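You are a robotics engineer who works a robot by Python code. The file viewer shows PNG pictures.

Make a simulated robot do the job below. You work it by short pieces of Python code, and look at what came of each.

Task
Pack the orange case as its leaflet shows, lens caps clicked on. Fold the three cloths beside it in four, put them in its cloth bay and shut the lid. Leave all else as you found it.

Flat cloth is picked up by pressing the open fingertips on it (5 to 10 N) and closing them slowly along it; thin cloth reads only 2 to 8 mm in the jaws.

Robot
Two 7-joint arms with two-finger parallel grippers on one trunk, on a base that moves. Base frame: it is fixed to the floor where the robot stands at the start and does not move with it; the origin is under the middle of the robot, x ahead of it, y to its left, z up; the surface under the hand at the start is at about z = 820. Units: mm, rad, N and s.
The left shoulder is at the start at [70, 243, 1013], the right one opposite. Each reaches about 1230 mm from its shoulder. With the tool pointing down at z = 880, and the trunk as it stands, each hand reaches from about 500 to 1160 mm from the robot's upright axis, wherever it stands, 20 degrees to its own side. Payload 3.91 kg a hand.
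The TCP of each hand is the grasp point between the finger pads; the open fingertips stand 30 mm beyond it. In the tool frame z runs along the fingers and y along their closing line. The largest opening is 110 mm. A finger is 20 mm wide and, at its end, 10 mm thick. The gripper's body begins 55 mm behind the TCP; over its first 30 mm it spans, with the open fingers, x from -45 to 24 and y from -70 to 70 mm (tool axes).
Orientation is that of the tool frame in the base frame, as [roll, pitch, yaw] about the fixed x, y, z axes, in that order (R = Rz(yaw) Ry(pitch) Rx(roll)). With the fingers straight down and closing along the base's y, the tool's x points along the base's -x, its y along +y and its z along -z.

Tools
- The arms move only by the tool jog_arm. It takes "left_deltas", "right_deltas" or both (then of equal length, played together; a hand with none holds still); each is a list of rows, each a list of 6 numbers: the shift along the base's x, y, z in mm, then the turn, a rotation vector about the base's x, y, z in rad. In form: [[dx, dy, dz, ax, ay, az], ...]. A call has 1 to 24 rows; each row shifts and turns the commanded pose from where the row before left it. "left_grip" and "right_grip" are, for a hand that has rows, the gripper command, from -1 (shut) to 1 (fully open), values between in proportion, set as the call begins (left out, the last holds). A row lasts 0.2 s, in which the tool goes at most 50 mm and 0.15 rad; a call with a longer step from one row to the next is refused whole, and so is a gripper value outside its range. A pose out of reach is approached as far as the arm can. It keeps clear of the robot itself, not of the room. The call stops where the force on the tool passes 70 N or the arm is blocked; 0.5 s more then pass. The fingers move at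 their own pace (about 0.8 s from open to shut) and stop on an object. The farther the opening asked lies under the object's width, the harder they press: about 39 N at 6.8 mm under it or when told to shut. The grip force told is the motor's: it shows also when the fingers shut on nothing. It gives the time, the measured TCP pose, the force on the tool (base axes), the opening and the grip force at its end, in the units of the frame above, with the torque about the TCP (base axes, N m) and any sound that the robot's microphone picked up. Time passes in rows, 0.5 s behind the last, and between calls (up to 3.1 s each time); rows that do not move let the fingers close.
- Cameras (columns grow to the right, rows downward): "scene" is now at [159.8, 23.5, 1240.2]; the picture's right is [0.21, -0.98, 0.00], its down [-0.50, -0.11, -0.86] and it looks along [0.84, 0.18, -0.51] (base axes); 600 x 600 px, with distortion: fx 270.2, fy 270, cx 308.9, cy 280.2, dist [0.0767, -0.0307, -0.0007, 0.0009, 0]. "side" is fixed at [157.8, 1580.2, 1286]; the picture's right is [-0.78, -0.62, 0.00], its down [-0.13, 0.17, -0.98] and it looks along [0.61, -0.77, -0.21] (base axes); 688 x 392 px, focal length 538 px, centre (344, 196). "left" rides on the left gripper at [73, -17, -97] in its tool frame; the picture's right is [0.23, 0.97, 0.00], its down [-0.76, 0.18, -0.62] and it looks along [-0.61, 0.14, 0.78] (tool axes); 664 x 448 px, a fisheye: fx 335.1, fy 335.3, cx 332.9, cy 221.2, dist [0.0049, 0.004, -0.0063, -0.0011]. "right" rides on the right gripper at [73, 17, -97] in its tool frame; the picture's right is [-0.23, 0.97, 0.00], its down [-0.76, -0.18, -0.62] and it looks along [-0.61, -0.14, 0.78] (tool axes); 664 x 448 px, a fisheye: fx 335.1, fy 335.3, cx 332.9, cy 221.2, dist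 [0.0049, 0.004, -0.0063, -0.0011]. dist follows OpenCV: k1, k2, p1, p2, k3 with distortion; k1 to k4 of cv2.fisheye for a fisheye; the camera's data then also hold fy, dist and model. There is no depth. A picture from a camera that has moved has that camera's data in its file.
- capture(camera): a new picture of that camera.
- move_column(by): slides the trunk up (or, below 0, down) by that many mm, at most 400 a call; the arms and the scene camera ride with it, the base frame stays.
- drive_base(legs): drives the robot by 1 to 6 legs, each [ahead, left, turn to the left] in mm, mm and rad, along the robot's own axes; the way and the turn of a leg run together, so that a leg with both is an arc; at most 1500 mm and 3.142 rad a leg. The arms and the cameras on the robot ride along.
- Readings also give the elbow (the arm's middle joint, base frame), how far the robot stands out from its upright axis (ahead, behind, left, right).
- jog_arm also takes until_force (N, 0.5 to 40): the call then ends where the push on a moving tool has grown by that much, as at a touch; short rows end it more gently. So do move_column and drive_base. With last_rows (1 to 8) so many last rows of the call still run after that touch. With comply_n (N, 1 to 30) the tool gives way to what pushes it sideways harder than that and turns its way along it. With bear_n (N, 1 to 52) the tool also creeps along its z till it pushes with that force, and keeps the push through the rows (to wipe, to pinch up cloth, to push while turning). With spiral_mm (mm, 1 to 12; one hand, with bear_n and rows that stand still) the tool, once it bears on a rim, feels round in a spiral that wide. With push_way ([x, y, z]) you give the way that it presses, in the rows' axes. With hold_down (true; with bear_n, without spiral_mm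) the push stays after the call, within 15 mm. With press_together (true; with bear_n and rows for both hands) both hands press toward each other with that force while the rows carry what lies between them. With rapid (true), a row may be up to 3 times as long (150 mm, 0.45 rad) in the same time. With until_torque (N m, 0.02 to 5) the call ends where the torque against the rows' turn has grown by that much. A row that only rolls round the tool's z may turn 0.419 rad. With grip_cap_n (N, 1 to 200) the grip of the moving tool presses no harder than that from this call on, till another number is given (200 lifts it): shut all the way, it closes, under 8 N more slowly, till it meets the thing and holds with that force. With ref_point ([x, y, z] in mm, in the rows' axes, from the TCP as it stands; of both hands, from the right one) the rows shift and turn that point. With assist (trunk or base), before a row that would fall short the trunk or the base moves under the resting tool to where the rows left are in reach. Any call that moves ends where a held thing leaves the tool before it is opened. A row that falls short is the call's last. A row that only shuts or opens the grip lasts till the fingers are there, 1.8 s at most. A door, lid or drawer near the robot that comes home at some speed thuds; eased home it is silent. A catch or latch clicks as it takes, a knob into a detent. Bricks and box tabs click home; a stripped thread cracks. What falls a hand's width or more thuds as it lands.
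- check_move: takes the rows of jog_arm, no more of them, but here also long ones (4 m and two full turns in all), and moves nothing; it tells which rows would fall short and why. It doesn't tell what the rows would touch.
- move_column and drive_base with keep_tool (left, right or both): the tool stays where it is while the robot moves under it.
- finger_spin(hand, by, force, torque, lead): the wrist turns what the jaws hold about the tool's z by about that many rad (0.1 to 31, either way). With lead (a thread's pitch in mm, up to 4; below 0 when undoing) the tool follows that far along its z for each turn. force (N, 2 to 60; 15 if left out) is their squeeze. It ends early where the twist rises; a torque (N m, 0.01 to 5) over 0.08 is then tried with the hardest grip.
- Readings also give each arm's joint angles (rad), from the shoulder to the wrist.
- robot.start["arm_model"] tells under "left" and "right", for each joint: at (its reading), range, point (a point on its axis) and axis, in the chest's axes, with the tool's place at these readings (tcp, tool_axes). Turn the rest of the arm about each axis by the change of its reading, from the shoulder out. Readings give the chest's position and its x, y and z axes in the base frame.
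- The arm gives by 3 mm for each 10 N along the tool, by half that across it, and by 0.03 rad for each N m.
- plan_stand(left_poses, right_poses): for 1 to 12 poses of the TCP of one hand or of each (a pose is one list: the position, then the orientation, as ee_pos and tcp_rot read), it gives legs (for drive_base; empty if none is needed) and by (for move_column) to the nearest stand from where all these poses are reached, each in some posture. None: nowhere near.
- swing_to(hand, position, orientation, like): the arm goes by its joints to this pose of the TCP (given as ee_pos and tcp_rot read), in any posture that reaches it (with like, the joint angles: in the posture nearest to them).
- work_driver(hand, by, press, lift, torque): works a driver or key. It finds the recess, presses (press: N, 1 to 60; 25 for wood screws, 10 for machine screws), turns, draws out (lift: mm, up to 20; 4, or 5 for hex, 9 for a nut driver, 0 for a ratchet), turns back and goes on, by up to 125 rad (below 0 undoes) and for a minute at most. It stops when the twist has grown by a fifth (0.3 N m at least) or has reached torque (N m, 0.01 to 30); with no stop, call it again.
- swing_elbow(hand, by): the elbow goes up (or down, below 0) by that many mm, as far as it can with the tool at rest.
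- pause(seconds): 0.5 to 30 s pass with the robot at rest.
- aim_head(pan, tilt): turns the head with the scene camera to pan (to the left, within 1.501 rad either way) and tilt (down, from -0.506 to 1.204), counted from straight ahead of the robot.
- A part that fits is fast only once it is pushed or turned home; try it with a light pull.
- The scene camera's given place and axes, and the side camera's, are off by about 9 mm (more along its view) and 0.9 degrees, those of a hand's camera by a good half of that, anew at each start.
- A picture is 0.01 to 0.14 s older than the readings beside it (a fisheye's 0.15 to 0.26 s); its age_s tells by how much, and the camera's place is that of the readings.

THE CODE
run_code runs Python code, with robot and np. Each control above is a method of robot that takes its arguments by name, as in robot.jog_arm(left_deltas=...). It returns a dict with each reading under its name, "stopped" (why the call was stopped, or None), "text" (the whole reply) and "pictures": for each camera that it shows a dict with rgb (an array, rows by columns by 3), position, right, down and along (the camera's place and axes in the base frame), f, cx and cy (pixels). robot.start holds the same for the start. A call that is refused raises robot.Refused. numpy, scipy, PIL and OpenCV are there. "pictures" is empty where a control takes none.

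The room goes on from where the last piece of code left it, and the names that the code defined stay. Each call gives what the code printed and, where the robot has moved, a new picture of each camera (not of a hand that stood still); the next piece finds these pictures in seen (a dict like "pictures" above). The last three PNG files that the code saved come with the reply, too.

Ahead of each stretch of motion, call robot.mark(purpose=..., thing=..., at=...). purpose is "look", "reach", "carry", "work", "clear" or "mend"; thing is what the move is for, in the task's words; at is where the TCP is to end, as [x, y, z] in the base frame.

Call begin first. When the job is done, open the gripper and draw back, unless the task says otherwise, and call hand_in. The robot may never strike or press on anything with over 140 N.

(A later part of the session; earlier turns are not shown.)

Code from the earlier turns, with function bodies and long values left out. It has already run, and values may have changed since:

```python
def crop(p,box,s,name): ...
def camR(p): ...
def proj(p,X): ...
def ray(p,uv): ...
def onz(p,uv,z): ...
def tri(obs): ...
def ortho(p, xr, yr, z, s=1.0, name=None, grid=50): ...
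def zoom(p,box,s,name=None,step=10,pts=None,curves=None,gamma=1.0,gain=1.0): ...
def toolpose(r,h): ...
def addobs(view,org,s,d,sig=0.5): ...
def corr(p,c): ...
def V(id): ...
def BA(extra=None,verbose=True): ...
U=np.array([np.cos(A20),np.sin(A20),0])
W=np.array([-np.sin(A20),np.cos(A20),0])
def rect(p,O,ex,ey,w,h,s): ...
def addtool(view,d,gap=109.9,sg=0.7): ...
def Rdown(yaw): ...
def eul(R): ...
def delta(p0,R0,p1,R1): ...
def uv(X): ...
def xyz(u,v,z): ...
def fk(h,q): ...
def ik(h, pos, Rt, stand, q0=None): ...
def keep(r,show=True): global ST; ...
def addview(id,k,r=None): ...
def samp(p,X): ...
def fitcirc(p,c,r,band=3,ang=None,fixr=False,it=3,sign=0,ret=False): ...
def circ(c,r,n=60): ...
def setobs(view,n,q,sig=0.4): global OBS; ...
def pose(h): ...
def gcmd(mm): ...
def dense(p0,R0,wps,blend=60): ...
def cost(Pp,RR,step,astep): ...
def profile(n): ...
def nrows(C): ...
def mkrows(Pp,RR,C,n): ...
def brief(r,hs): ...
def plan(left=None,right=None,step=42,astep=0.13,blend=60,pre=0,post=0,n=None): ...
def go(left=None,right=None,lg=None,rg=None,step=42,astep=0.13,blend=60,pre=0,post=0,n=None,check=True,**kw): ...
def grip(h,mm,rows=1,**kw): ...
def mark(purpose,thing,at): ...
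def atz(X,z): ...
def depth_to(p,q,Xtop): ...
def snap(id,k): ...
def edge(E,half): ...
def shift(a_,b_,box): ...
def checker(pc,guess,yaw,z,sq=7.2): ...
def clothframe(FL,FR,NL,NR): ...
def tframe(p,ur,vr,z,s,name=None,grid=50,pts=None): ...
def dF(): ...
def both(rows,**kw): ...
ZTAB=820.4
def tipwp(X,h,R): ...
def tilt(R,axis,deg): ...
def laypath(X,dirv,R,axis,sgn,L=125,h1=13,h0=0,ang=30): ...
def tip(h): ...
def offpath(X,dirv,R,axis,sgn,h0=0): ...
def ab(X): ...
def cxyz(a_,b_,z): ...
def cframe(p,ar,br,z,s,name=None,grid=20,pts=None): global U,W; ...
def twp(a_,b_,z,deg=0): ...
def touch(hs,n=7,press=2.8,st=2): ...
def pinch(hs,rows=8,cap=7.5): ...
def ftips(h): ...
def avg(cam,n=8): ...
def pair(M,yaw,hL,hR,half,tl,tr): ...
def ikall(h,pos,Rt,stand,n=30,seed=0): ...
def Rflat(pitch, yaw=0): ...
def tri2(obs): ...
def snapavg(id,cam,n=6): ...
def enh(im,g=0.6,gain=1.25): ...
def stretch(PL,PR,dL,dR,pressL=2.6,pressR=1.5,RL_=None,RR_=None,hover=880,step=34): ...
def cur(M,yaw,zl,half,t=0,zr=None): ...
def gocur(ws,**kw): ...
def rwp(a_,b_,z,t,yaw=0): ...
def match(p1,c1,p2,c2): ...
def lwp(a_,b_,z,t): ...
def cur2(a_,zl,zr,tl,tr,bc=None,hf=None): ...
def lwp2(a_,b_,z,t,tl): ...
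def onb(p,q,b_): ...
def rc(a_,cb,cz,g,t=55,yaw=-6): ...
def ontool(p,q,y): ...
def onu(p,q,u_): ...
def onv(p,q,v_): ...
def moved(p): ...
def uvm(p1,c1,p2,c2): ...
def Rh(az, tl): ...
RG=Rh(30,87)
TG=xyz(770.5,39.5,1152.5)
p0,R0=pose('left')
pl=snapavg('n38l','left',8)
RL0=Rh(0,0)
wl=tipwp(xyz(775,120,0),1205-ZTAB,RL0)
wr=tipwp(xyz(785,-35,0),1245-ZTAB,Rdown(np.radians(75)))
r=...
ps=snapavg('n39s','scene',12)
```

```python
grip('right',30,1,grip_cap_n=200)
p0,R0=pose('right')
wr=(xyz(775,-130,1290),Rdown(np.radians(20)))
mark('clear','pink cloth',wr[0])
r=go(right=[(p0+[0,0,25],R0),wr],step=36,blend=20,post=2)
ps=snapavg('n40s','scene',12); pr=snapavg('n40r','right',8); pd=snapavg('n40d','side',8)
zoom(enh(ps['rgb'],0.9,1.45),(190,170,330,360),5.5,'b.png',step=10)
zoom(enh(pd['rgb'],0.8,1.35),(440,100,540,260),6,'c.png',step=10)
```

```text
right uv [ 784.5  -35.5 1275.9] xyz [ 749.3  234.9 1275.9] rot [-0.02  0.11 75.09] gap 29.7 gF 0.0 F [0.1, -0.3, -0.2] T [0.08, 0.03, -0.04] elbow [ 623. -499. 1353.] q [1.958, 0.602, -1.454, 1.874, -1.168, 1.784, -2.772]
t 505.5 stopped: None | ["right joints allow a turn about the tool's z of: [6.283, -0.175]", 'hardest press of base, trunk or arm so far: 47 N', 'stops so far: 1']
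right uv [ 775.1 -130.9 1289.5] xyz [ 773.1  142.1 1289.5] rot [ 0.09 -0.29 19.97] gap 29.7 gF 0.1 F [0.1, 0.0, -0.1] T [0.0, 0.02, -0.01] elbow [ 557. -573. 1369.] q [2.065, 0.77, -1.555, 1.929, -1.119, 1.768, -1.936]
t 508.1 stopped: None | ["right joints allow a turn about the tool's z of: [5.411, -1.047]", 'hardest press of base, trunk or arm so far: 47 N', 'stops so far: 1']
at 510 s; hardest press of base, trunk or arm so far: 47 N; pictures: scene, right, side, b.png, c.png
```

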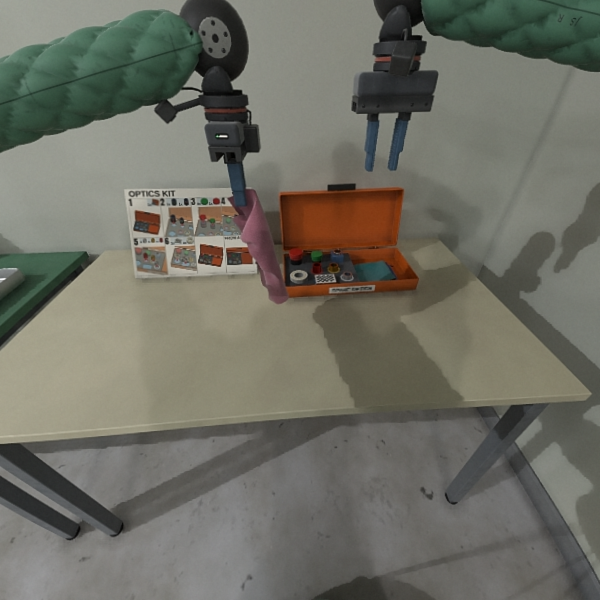

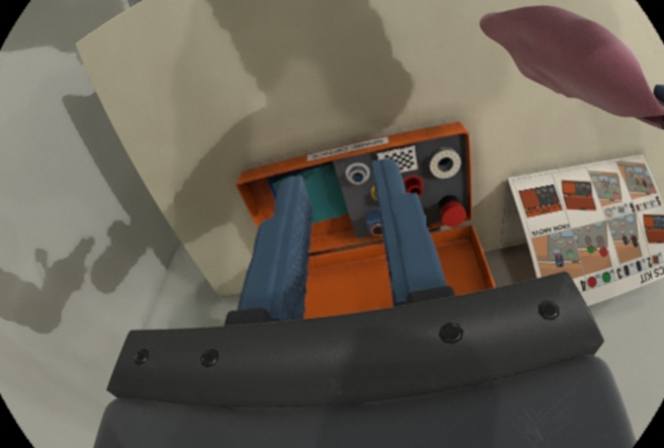

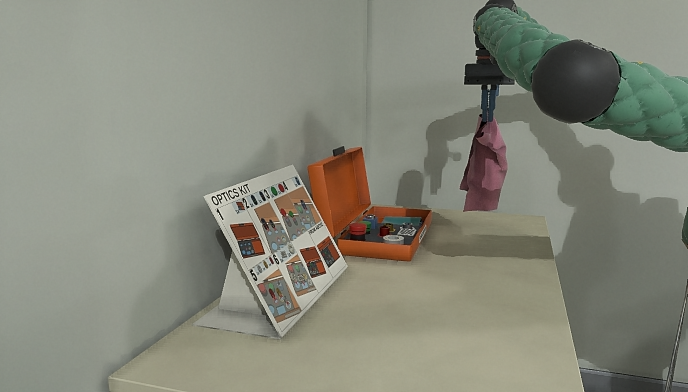

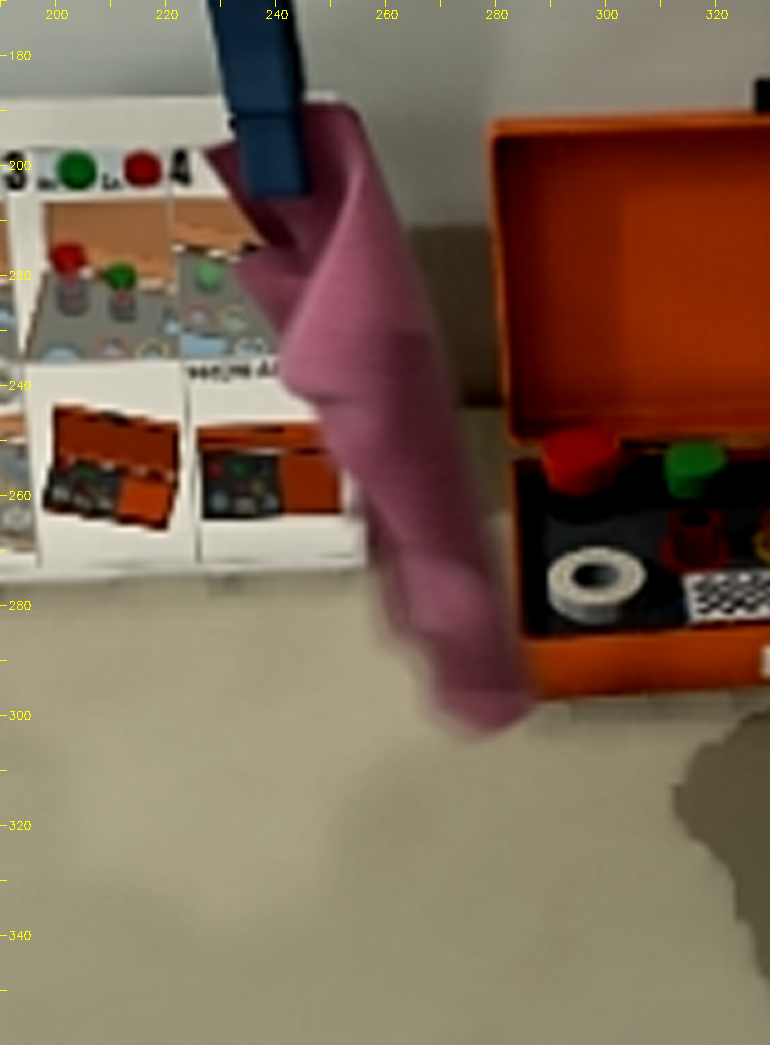

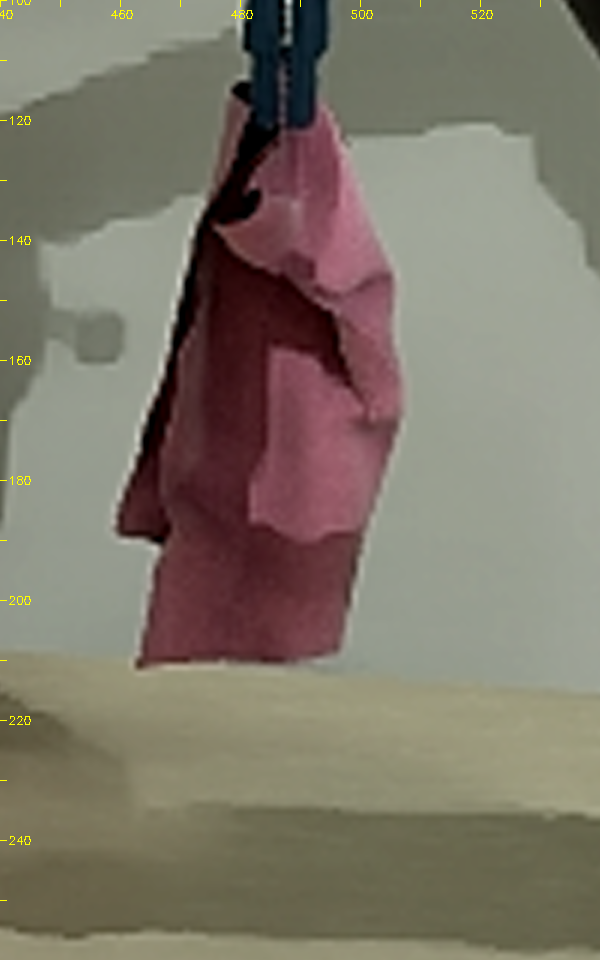

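```python
ps=snapavg('n41s','scene',14); pr=snapavg('n41r','right',10); pd=snapavg('n41d','side',14); pl=snapavg('n41l','left',10)
zoom(enh(ps['rgb'],0.9,1.45),(215,180,300,315),8,'b.png',step=10)
zoom(enh(pd['rgb'],0.8,1.35),(450,100,520,220),9,'c.png',step=10)
zoom(enh(pl['rgb'],0.9,1.4),(230,80,430,280),5,'a.png',step=10)
```

```text
at 510 s; hardest press of base, trunk or arm so far: 47 N; pictures: b.png, c.png, a.png
```

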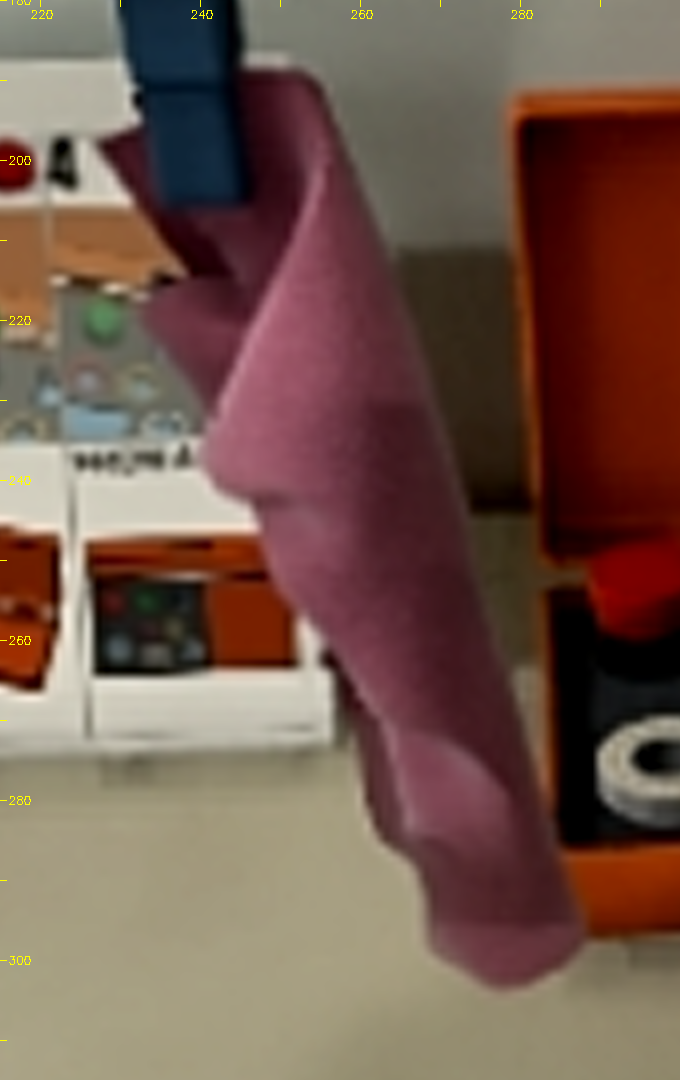

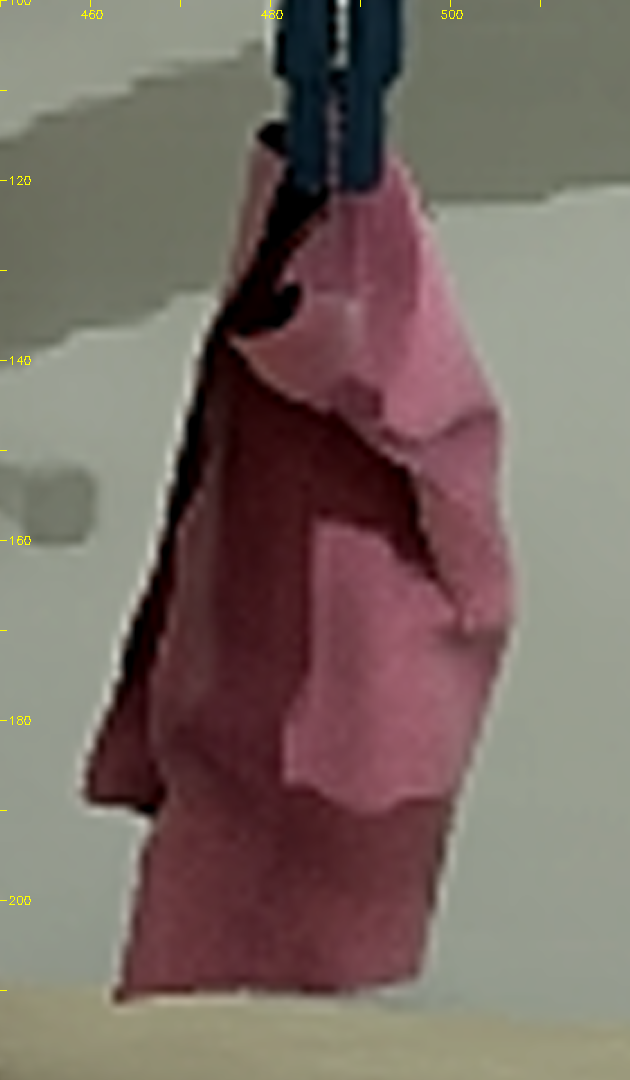

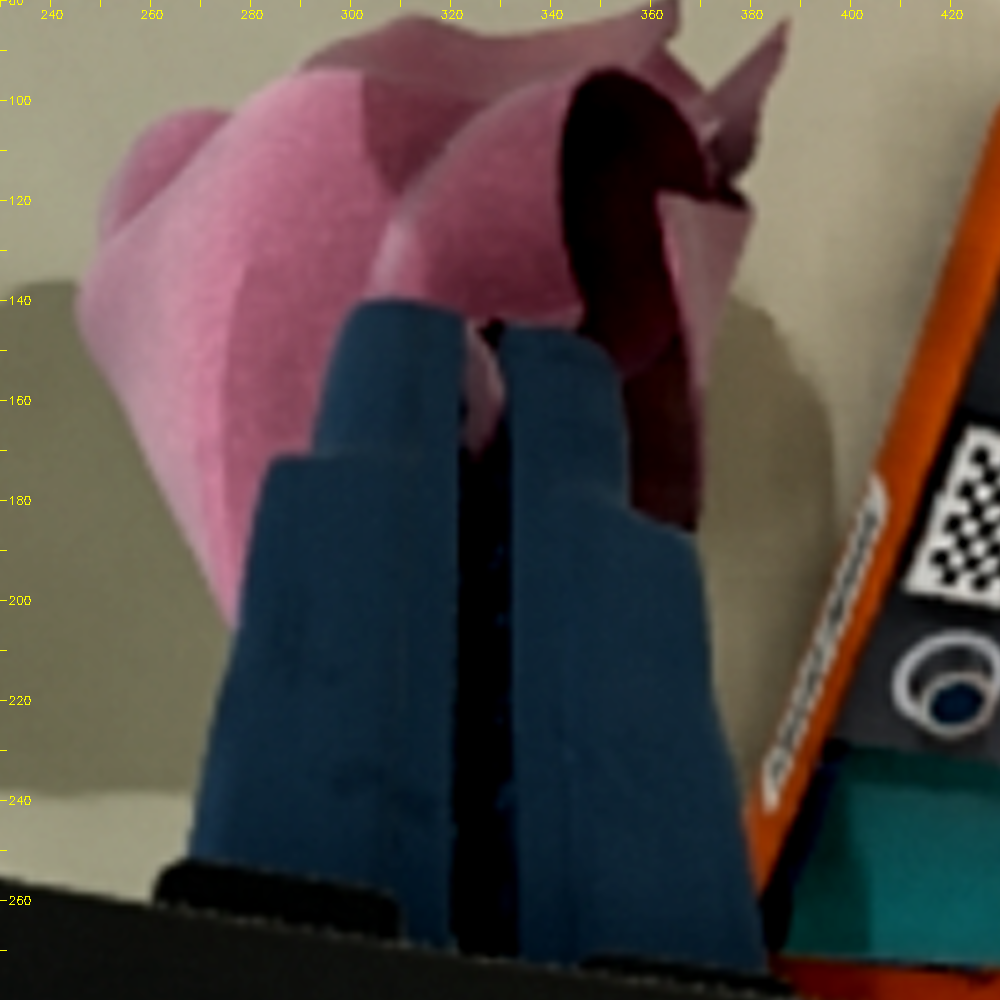

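```python
zoom(enh(pl['rgb'],0.9,1.4),(260,50,420,160),7,'a.png',step=10)
zoom(enh(pr['rgb'],0.8,1.5),(465,0,664,140),6,'b.png',step=10)
for nm,o in [('E1 a',[(pd,(462.5,211)),(pl,(366,80))]),('E1 b',[(pd,(462.5,211)),(pl,(388,85))]),('E2 a',[(pd,(459,189)),(pl,(366,80))]),('E2 b',[(pd,(459,189)),(pl,(388,85))]),('near end',[(pd,(496,209)),(ps,(279,304))]),('near end r',[(pd,(496,209)),(pr,(482,20))])]:
    X,er=tri2(o); print(nm,uv(X).round(1),er,proj(ps,X).round(1),proj(pl,X).round(1))
print(uv(tip('left')))
```

```text
E1 a [821.1 105.1 978. ] [1.5, 1.5] [263.9 285.1] [367.4  80.3]
E1 b [832.8 106.4 980.8] [10.6, 10.6] [263.7 281.4] [378.5  82.5]
E2 a [ 821.3  119.2 1034.6] [11.0, 11.0] [255.3 266.3] [377.9  82.5]
E2 b [ 831.5  119.6 1035.9] [0.8, 0.8] [255.5 263.5] [388.8  85.2]
near end [744.3  64.9 980.6] [0.1, 0.1] [279. 304.] [290.2 100.5]
near end r [748.4  53.1 978.4] [3.7, 3.7] [284.3 303.3] [292.2 110.1]
[ 774.4   119.11 1204.6 ]
at 510 s; hardest press of base, trunk or arm so far: 47 N; pictures: a.png, b.png
```

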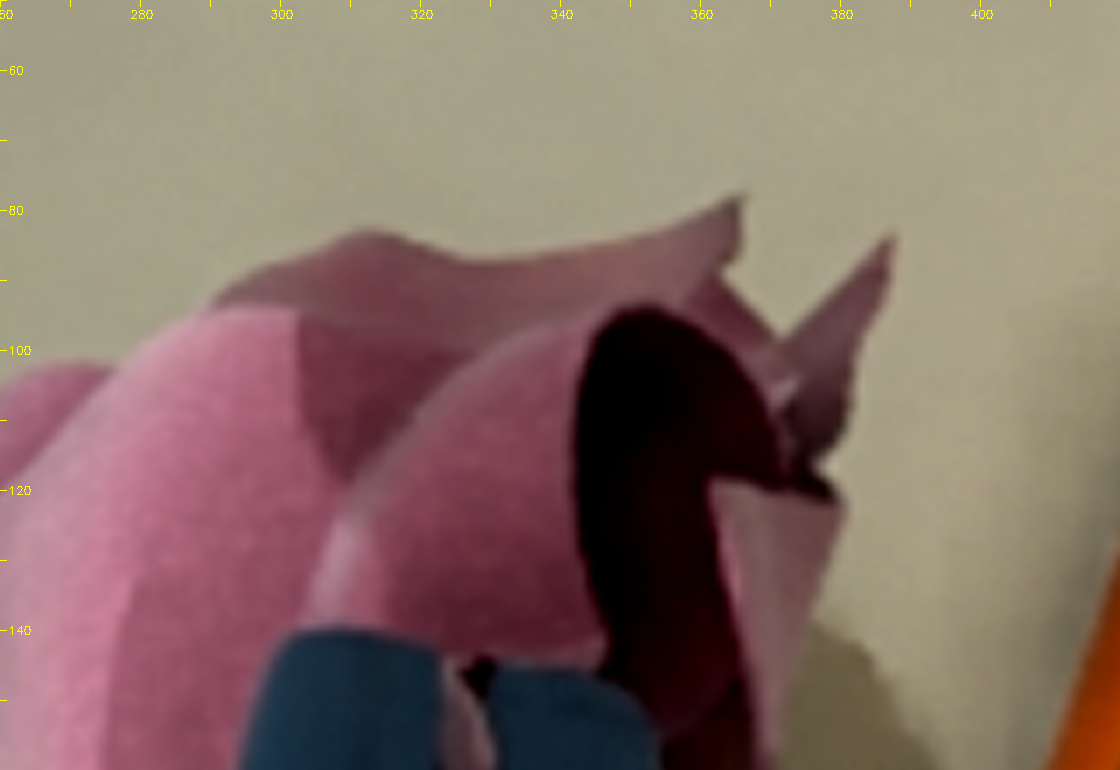

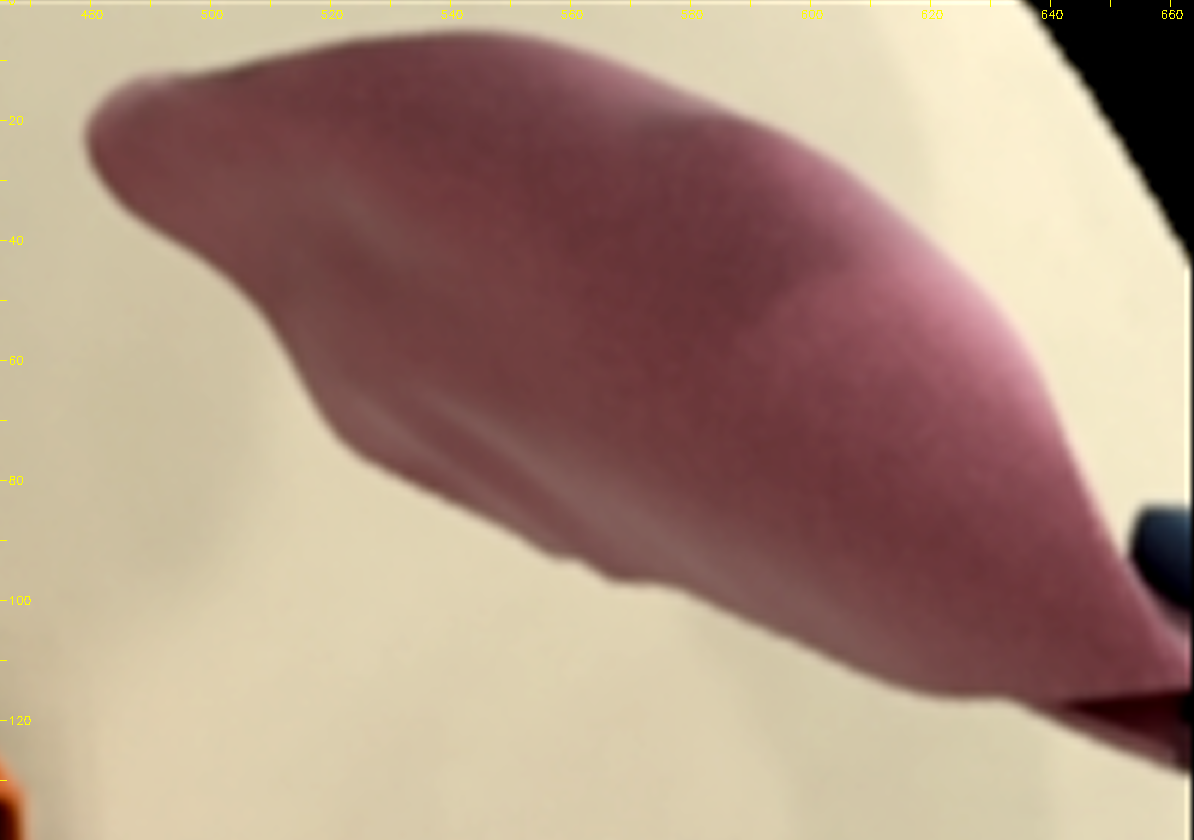

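```python
def Rr(az,tl): return tilt(tilt(Rdown(np.radians(19.7-90)),U,tl),[0,0,1],az)
RGr=Rr(8,68); print(RGr[:,2]@U,RGr[:,2]@W,RGr[2,2])
TL=xyz(800,60,1265)
wl=[(xyz(790,90,1270),Rdown(np.radians(-125))),(TL+[0,0,30],Rdown(np.radians(-182)))]
wr=[(xyz(780,-150,1200),Rr(30,35)),(xyz(768,5,1060)-125*RGr[:,2],RGr)]
mark('reach','pink cloth',wr[-1][0])
r=go(left=wl,right=wr,rg=34,step=36,astep=0.12,blend=40,post=3)
ps=snapavg('n42s','scene',14); pr=snapavg('n42r','right',10); pd=snapavg('n42d','side',10)
zoom(enh(ps['rgb'],0.9,1.45),(225,150,345,300),7,'b.png',step=10)
zoom(enh(pr['rgb'],0.8,1.45),(200,0,480,280),3.8,'a.png',step=10)
```

```text
-0.12903905220016618 0.9181605650302176 -0.3746065934159118
left uv [ 800.    61.2 1295.9] xyz [ 730.8  331.1 1295.9] rot [  0.32   0.17 177.88] gap 1.8 gF 18.6 F [-0.8, -0.6, 1.9] T [0.09, -0.12, 0.01] elbow [ 629.  523. 1368.] q [1.986, 0.572, -1.468, 1.813, 1.988, -1.784, -2.218]
right uv [ 784.2 -109.1 1107.4] xyz [ 774.2  165.7 1107.4] rot [ -1.12  68.41 -63.12] gap 33.6 gF 0.1 F [-0.3, -0.4, -0.1] T [-0.02, -0.04, -0.03] elbow [ 489. -676. 1184.] q [1.611, 1.059, -1.595, 2.042, -0.518, 0.805, -1.178]
t 515.5 stopped: None | ["left joints allow a turn about the tool's z of: [0.698, -5.76]", "right joints allow a turn about the tool's z of: [4.887, -2.094]", 'hardest press of base, trunk or arm so far: 47 N', 'stops so far: 1']
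at 519 s; hardest press of base, trunk or arm so far: 47 N; pictures: scene, right, left, side, b.png, a.png
```

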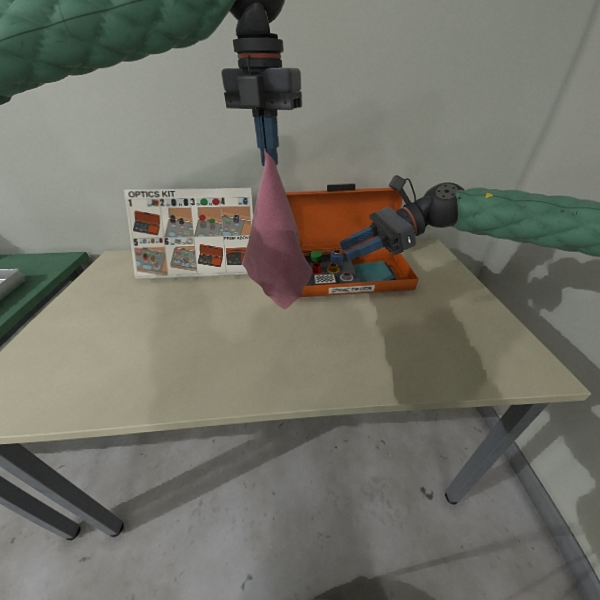

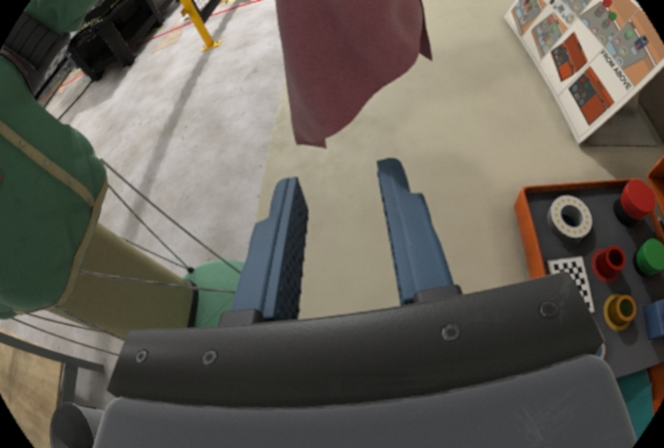

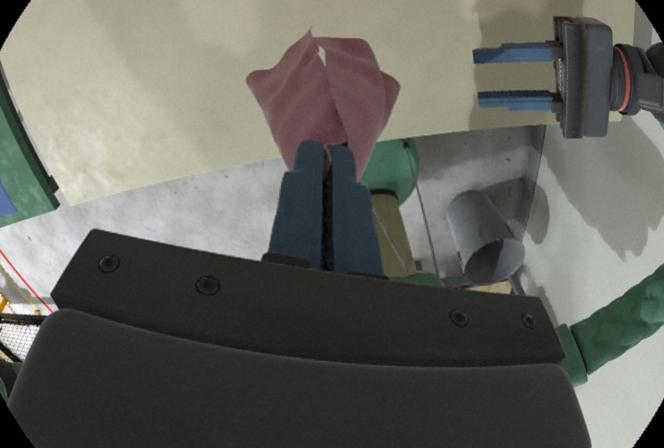

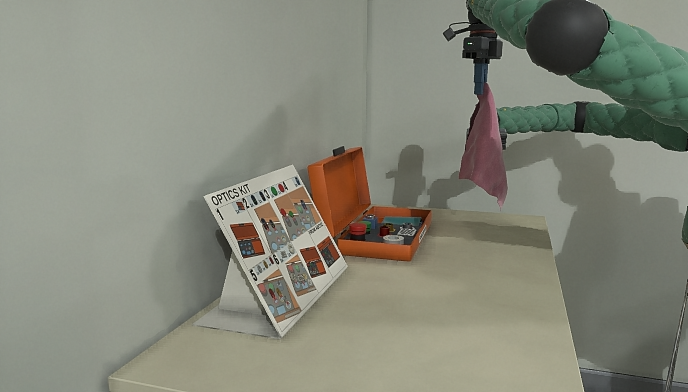

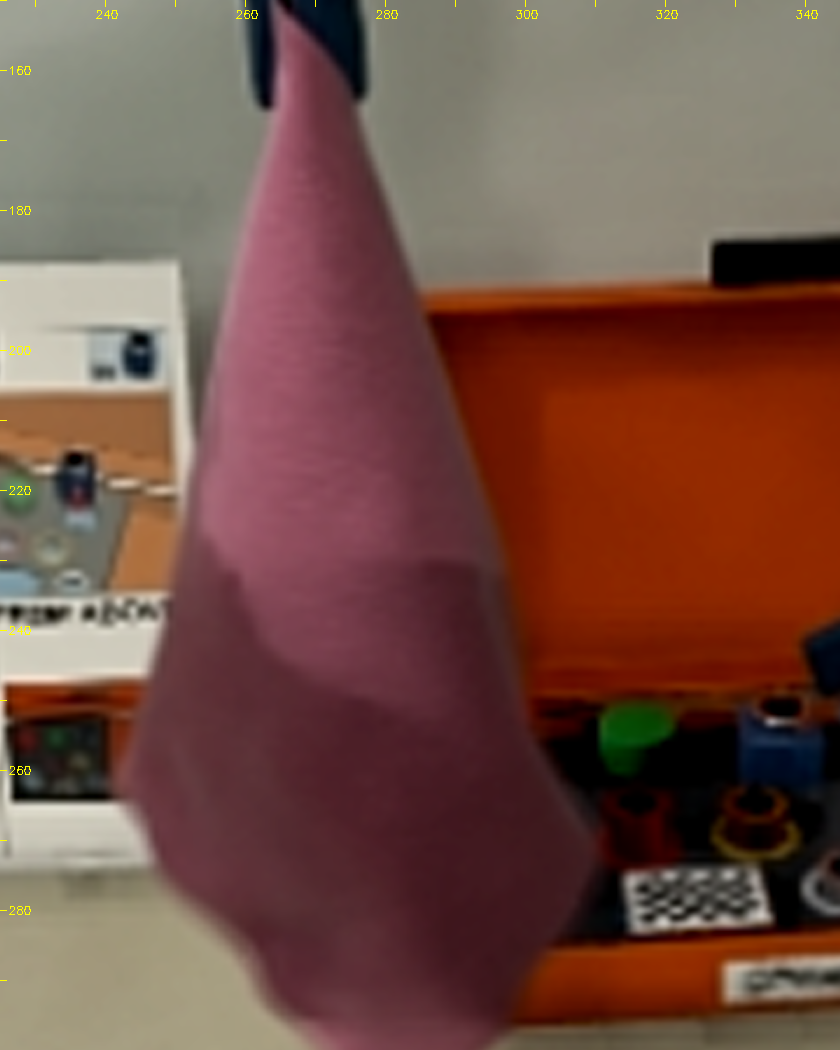

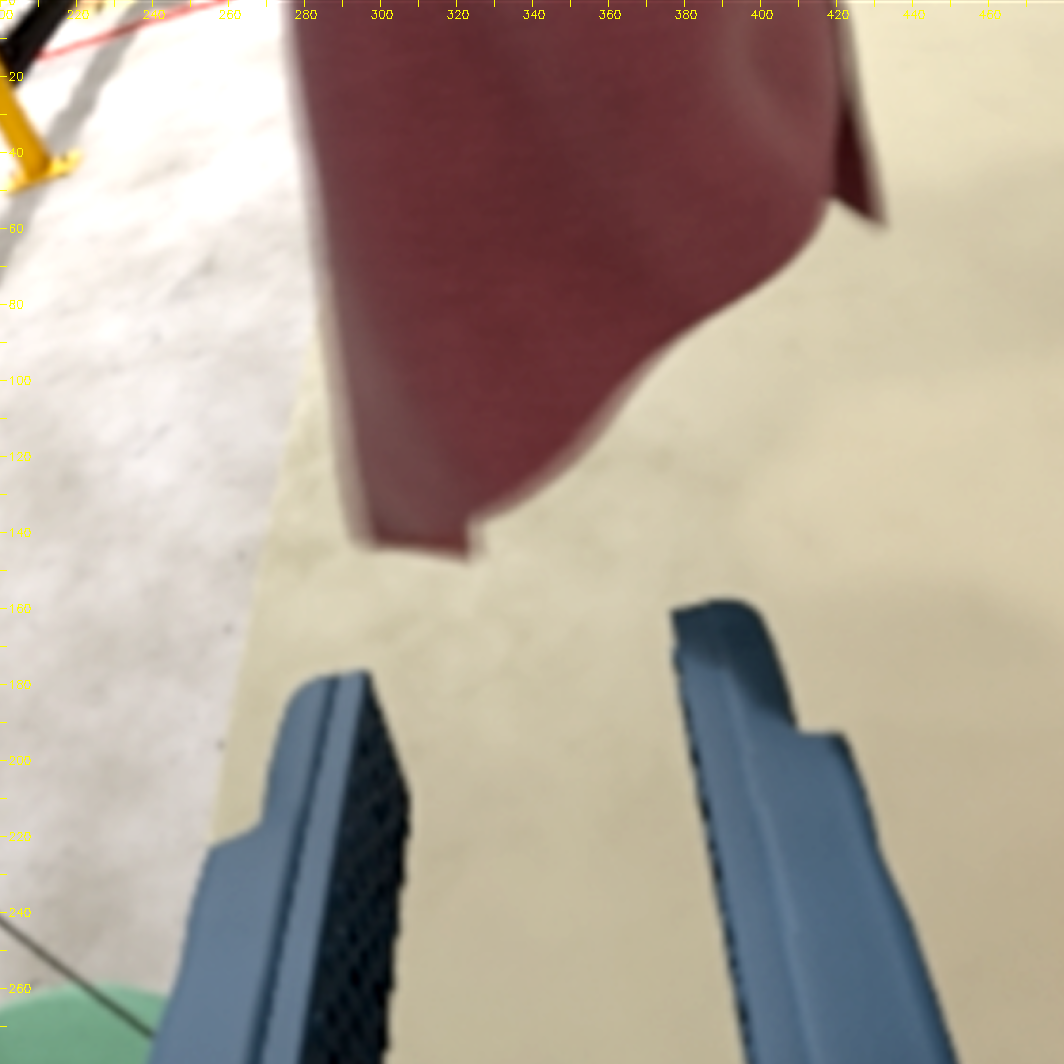

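```python
ps=snapavg('n43s','scene',10); pr=snapavg('n43r','right',10); pd=snapavg('n43d','side',10); pl=snapavg('n43l','left',10)
zoom(enh(pl['rgb'],0.9,1.5),(230,10,420,190),5.5,'a.png',step=10)
zoom(enh(pd['rgb'],0.8,1.35),(445,70,525,220),7,'c.png',step=10)
zoom(enh(pr['rgb'],0.7,1.45),(240,0,480,180),4.5,'b.png',step=10)
```

```text
at 520 s; hardest press of base, trunk or arm so far: 47 N; pictures: a.png, c.png, b.png
```

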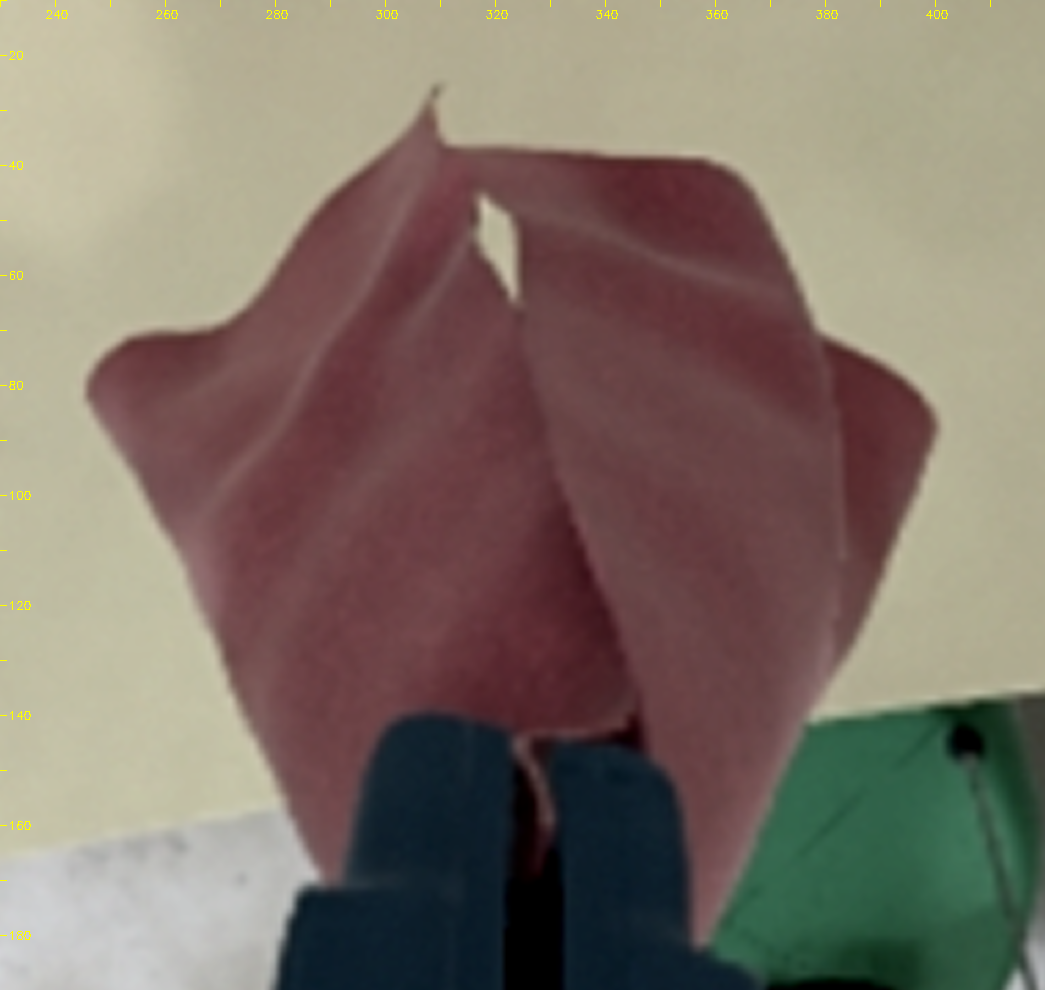

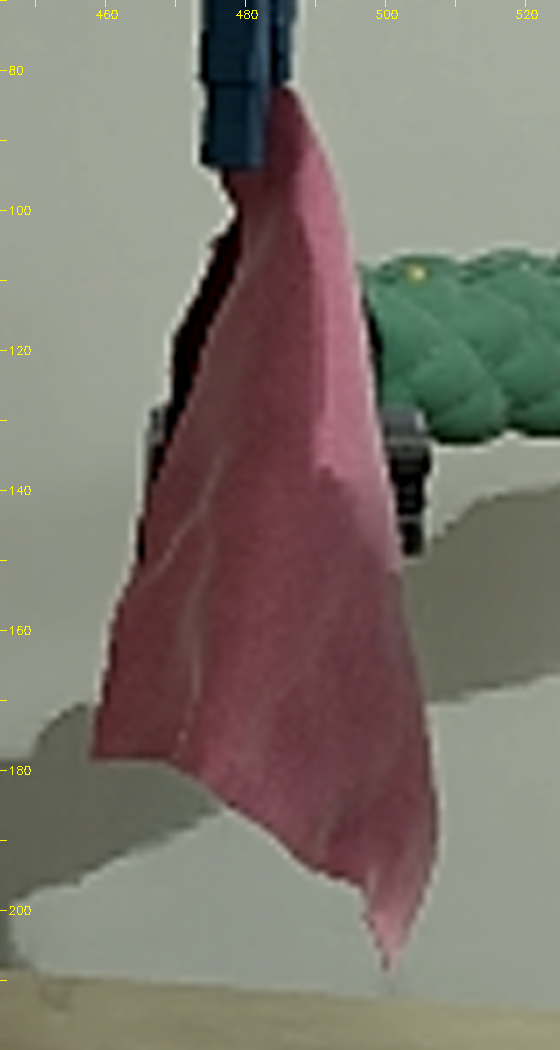

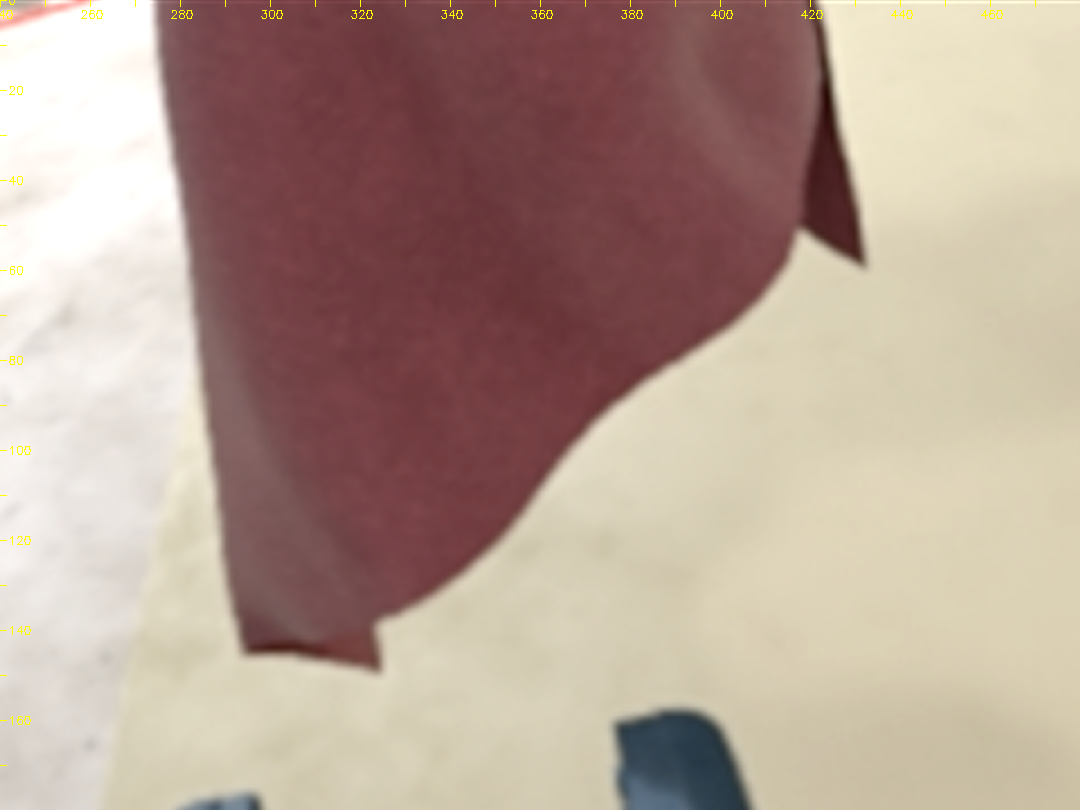

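```python
for nm,o in [('S1',[(pl,(310,25.5)),(pr,(432.5,59.5))]),('S1 side',[(pl,(310,25.5)),(pd,(458,178.5))]),('bottom',[(pr,(324.5,149)),(pd,(500,209))])]:
    X,er=tri2(o); print(nm,uv(X).round(1),er)
print('S1 hem'); uvm(pl,[(308,30),(300,38),(288,48),(278,62)],pd,[(458,178.5),(468,178.5),(473,181),(483,188),(490,194),(497,197)])
print('S1 hem r'); uvm(pr,[(425,55),(418,50)],pl,[(310,25.5),(308,30),(300,38),(288,48),(278,62)])
print('S1 edge'); uvm(pr,[(428,35),(424,10)],pl,[(310,25.5),(309,31),(312,37),(316,45),(316,55),(324,66)])
print('S2 hem'); uvm(pr,[(418,50),(414,60),(402,72),(385,83),(370,96)],pl,[(312,37),(335,37.5),(358,39),(366,43),(373,58),(378,70),(392,77),(400,87)])
print(uv(tip('left')))
```

```text
S1 [ 839.5   70.5 1053. ] [0.8, 0.8]
S1 side [ 840.    70.8 1053.6] [1.2, 1.2]
bottom [734.4  48.  977.8] [0.8, 0.8]
S1 hem
(308, 30) [460.5 178.5] [ 834.7   73.3 1054.3] [0.0, 0.0]
(300, 38) [462.8 178.5] [ 828.2   82.3 1056.2] [0.0, 0.0]
(288, 48) [465.3 178.5] [ 820.8   95.4 1058.8] [0.0, 0.0]
(278, 62) [469.8 179.4] [ 808.7  108.  1059.4] [0.0, 0.0]
S1 hem r
(425, 55) [307.8  30.2] [ 834.6   73.4 1055.8] [0.0, 0.0]
(418, 50) [301.7  36.3] [ 829.7   80.3 1056.9] [0.0, 0.0]
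S1 edge
(428, 35) [309.3  29.4] [ 837.5   70.4 1076.8] [0.0, 0.0]
(424, 10) [310.7  34.3] [ 835.3   68.5 1100.1] [0.0, 0.0]
S2 hem
(418, 50) [312.  37.] [ 828.4   70.1 1063.5] [0.4, 0.4]
(414, 60) [358.9  39.4] [ 821.9   27.7 1082.7] [0.0, 0.0]
(402, 72) [367.9  47.1] [ 812.9   20.1 1078.9] [0.1, 0.1]
(385, 83) [372.8  57.6] [ 800.9   16.2 1073.8] [0.1, 0.1]
(370, 96) [376.6  66.6] [ 789.7   12.8 1066.5] [0.1, 0.1]
[ 799.99   60.99 1265.9 ]
at 520 s; hardest press of base, trunk or arm so far: 47 N; pictures: none, as the robot has not moved
```

```python
def Rtl(yaw,t):
    R=Rdown(np.radians(yaw)); return tilt(R,R[:,1],t)
R1=Rtl(-215,45); print('z',R1[:,2]@U,R1[:,2]@W,R1[2,2],'x',R1[:,0]@U,R1[:,0]@W,R1[2,0])
TL=xyz(800,75,1272)
w=(TL-30*R1[:,2],R1)
print(robot.check_move(**plan([w],None))['text'][:400])
```

```text
z 0.4055797876726389 -0.5792279653395692 -0.7071067811865475 x 0.405579787672639 -0.5792279653395692 0.7071067811865476
every row is in reach
at 520 s; hardest press of base, trunk or arm so far: 47 N; pictures: scene, side
```

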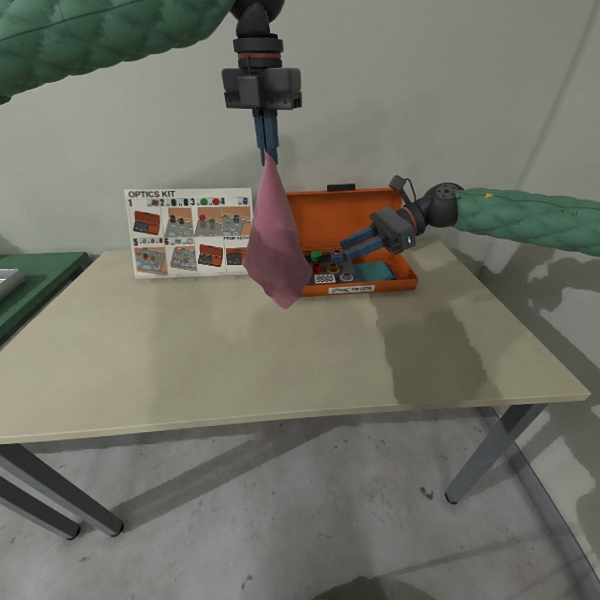

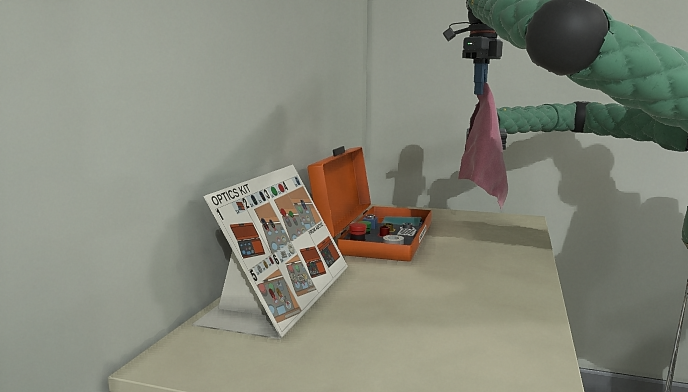

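```python
mark('mend','pink cloth',w[0])
r=go(left=[w],step=30,astep=0.09,post=4)
ps=snapavg('n44s','scene',8); pr=snapavg('n44r','right',8); pd=snapavg('n44d','side',8); pl=snapavg('n44l','left',8)
zoom(enh(ps['rgb'],0.9,1.45),(210,140,345,325),5.5,'a.png',step=10)
zoom(enh(pd['rgb'],0.8,1.35),(435,70,535,220),7,'c.png',step=10)
zoom(enh(pr['rgb'],0.7,1.45),(220,0,500,200),4,'b.png',step=10)
```

```text
left uv [ 787.3   92.  1293.5] xyz [ 708.4  355.7 1293.5] rot [ -0.32  44.81 144.88] gap 1.8 gF 19.3 F [-1.4, -0.1, -0.1] T [0.0, -0.12, 0.1] elbow [ 562.  652. 1262.] q [1.782, 0.869, -1.25, 2.129, 1.651, -1.166, -2.74]
t 523.1 stopped: None | ["left joints allow a turn about the tool's z of: [0.175, -5.76]", 'hardest press of base, trunk or arm so far: 47 N', 'stops so far: 1']
at 525 s; hardest press of base, trunk or arm so far: 47 N; pictures: scene, left, side, a.png, c.png, b.png
```

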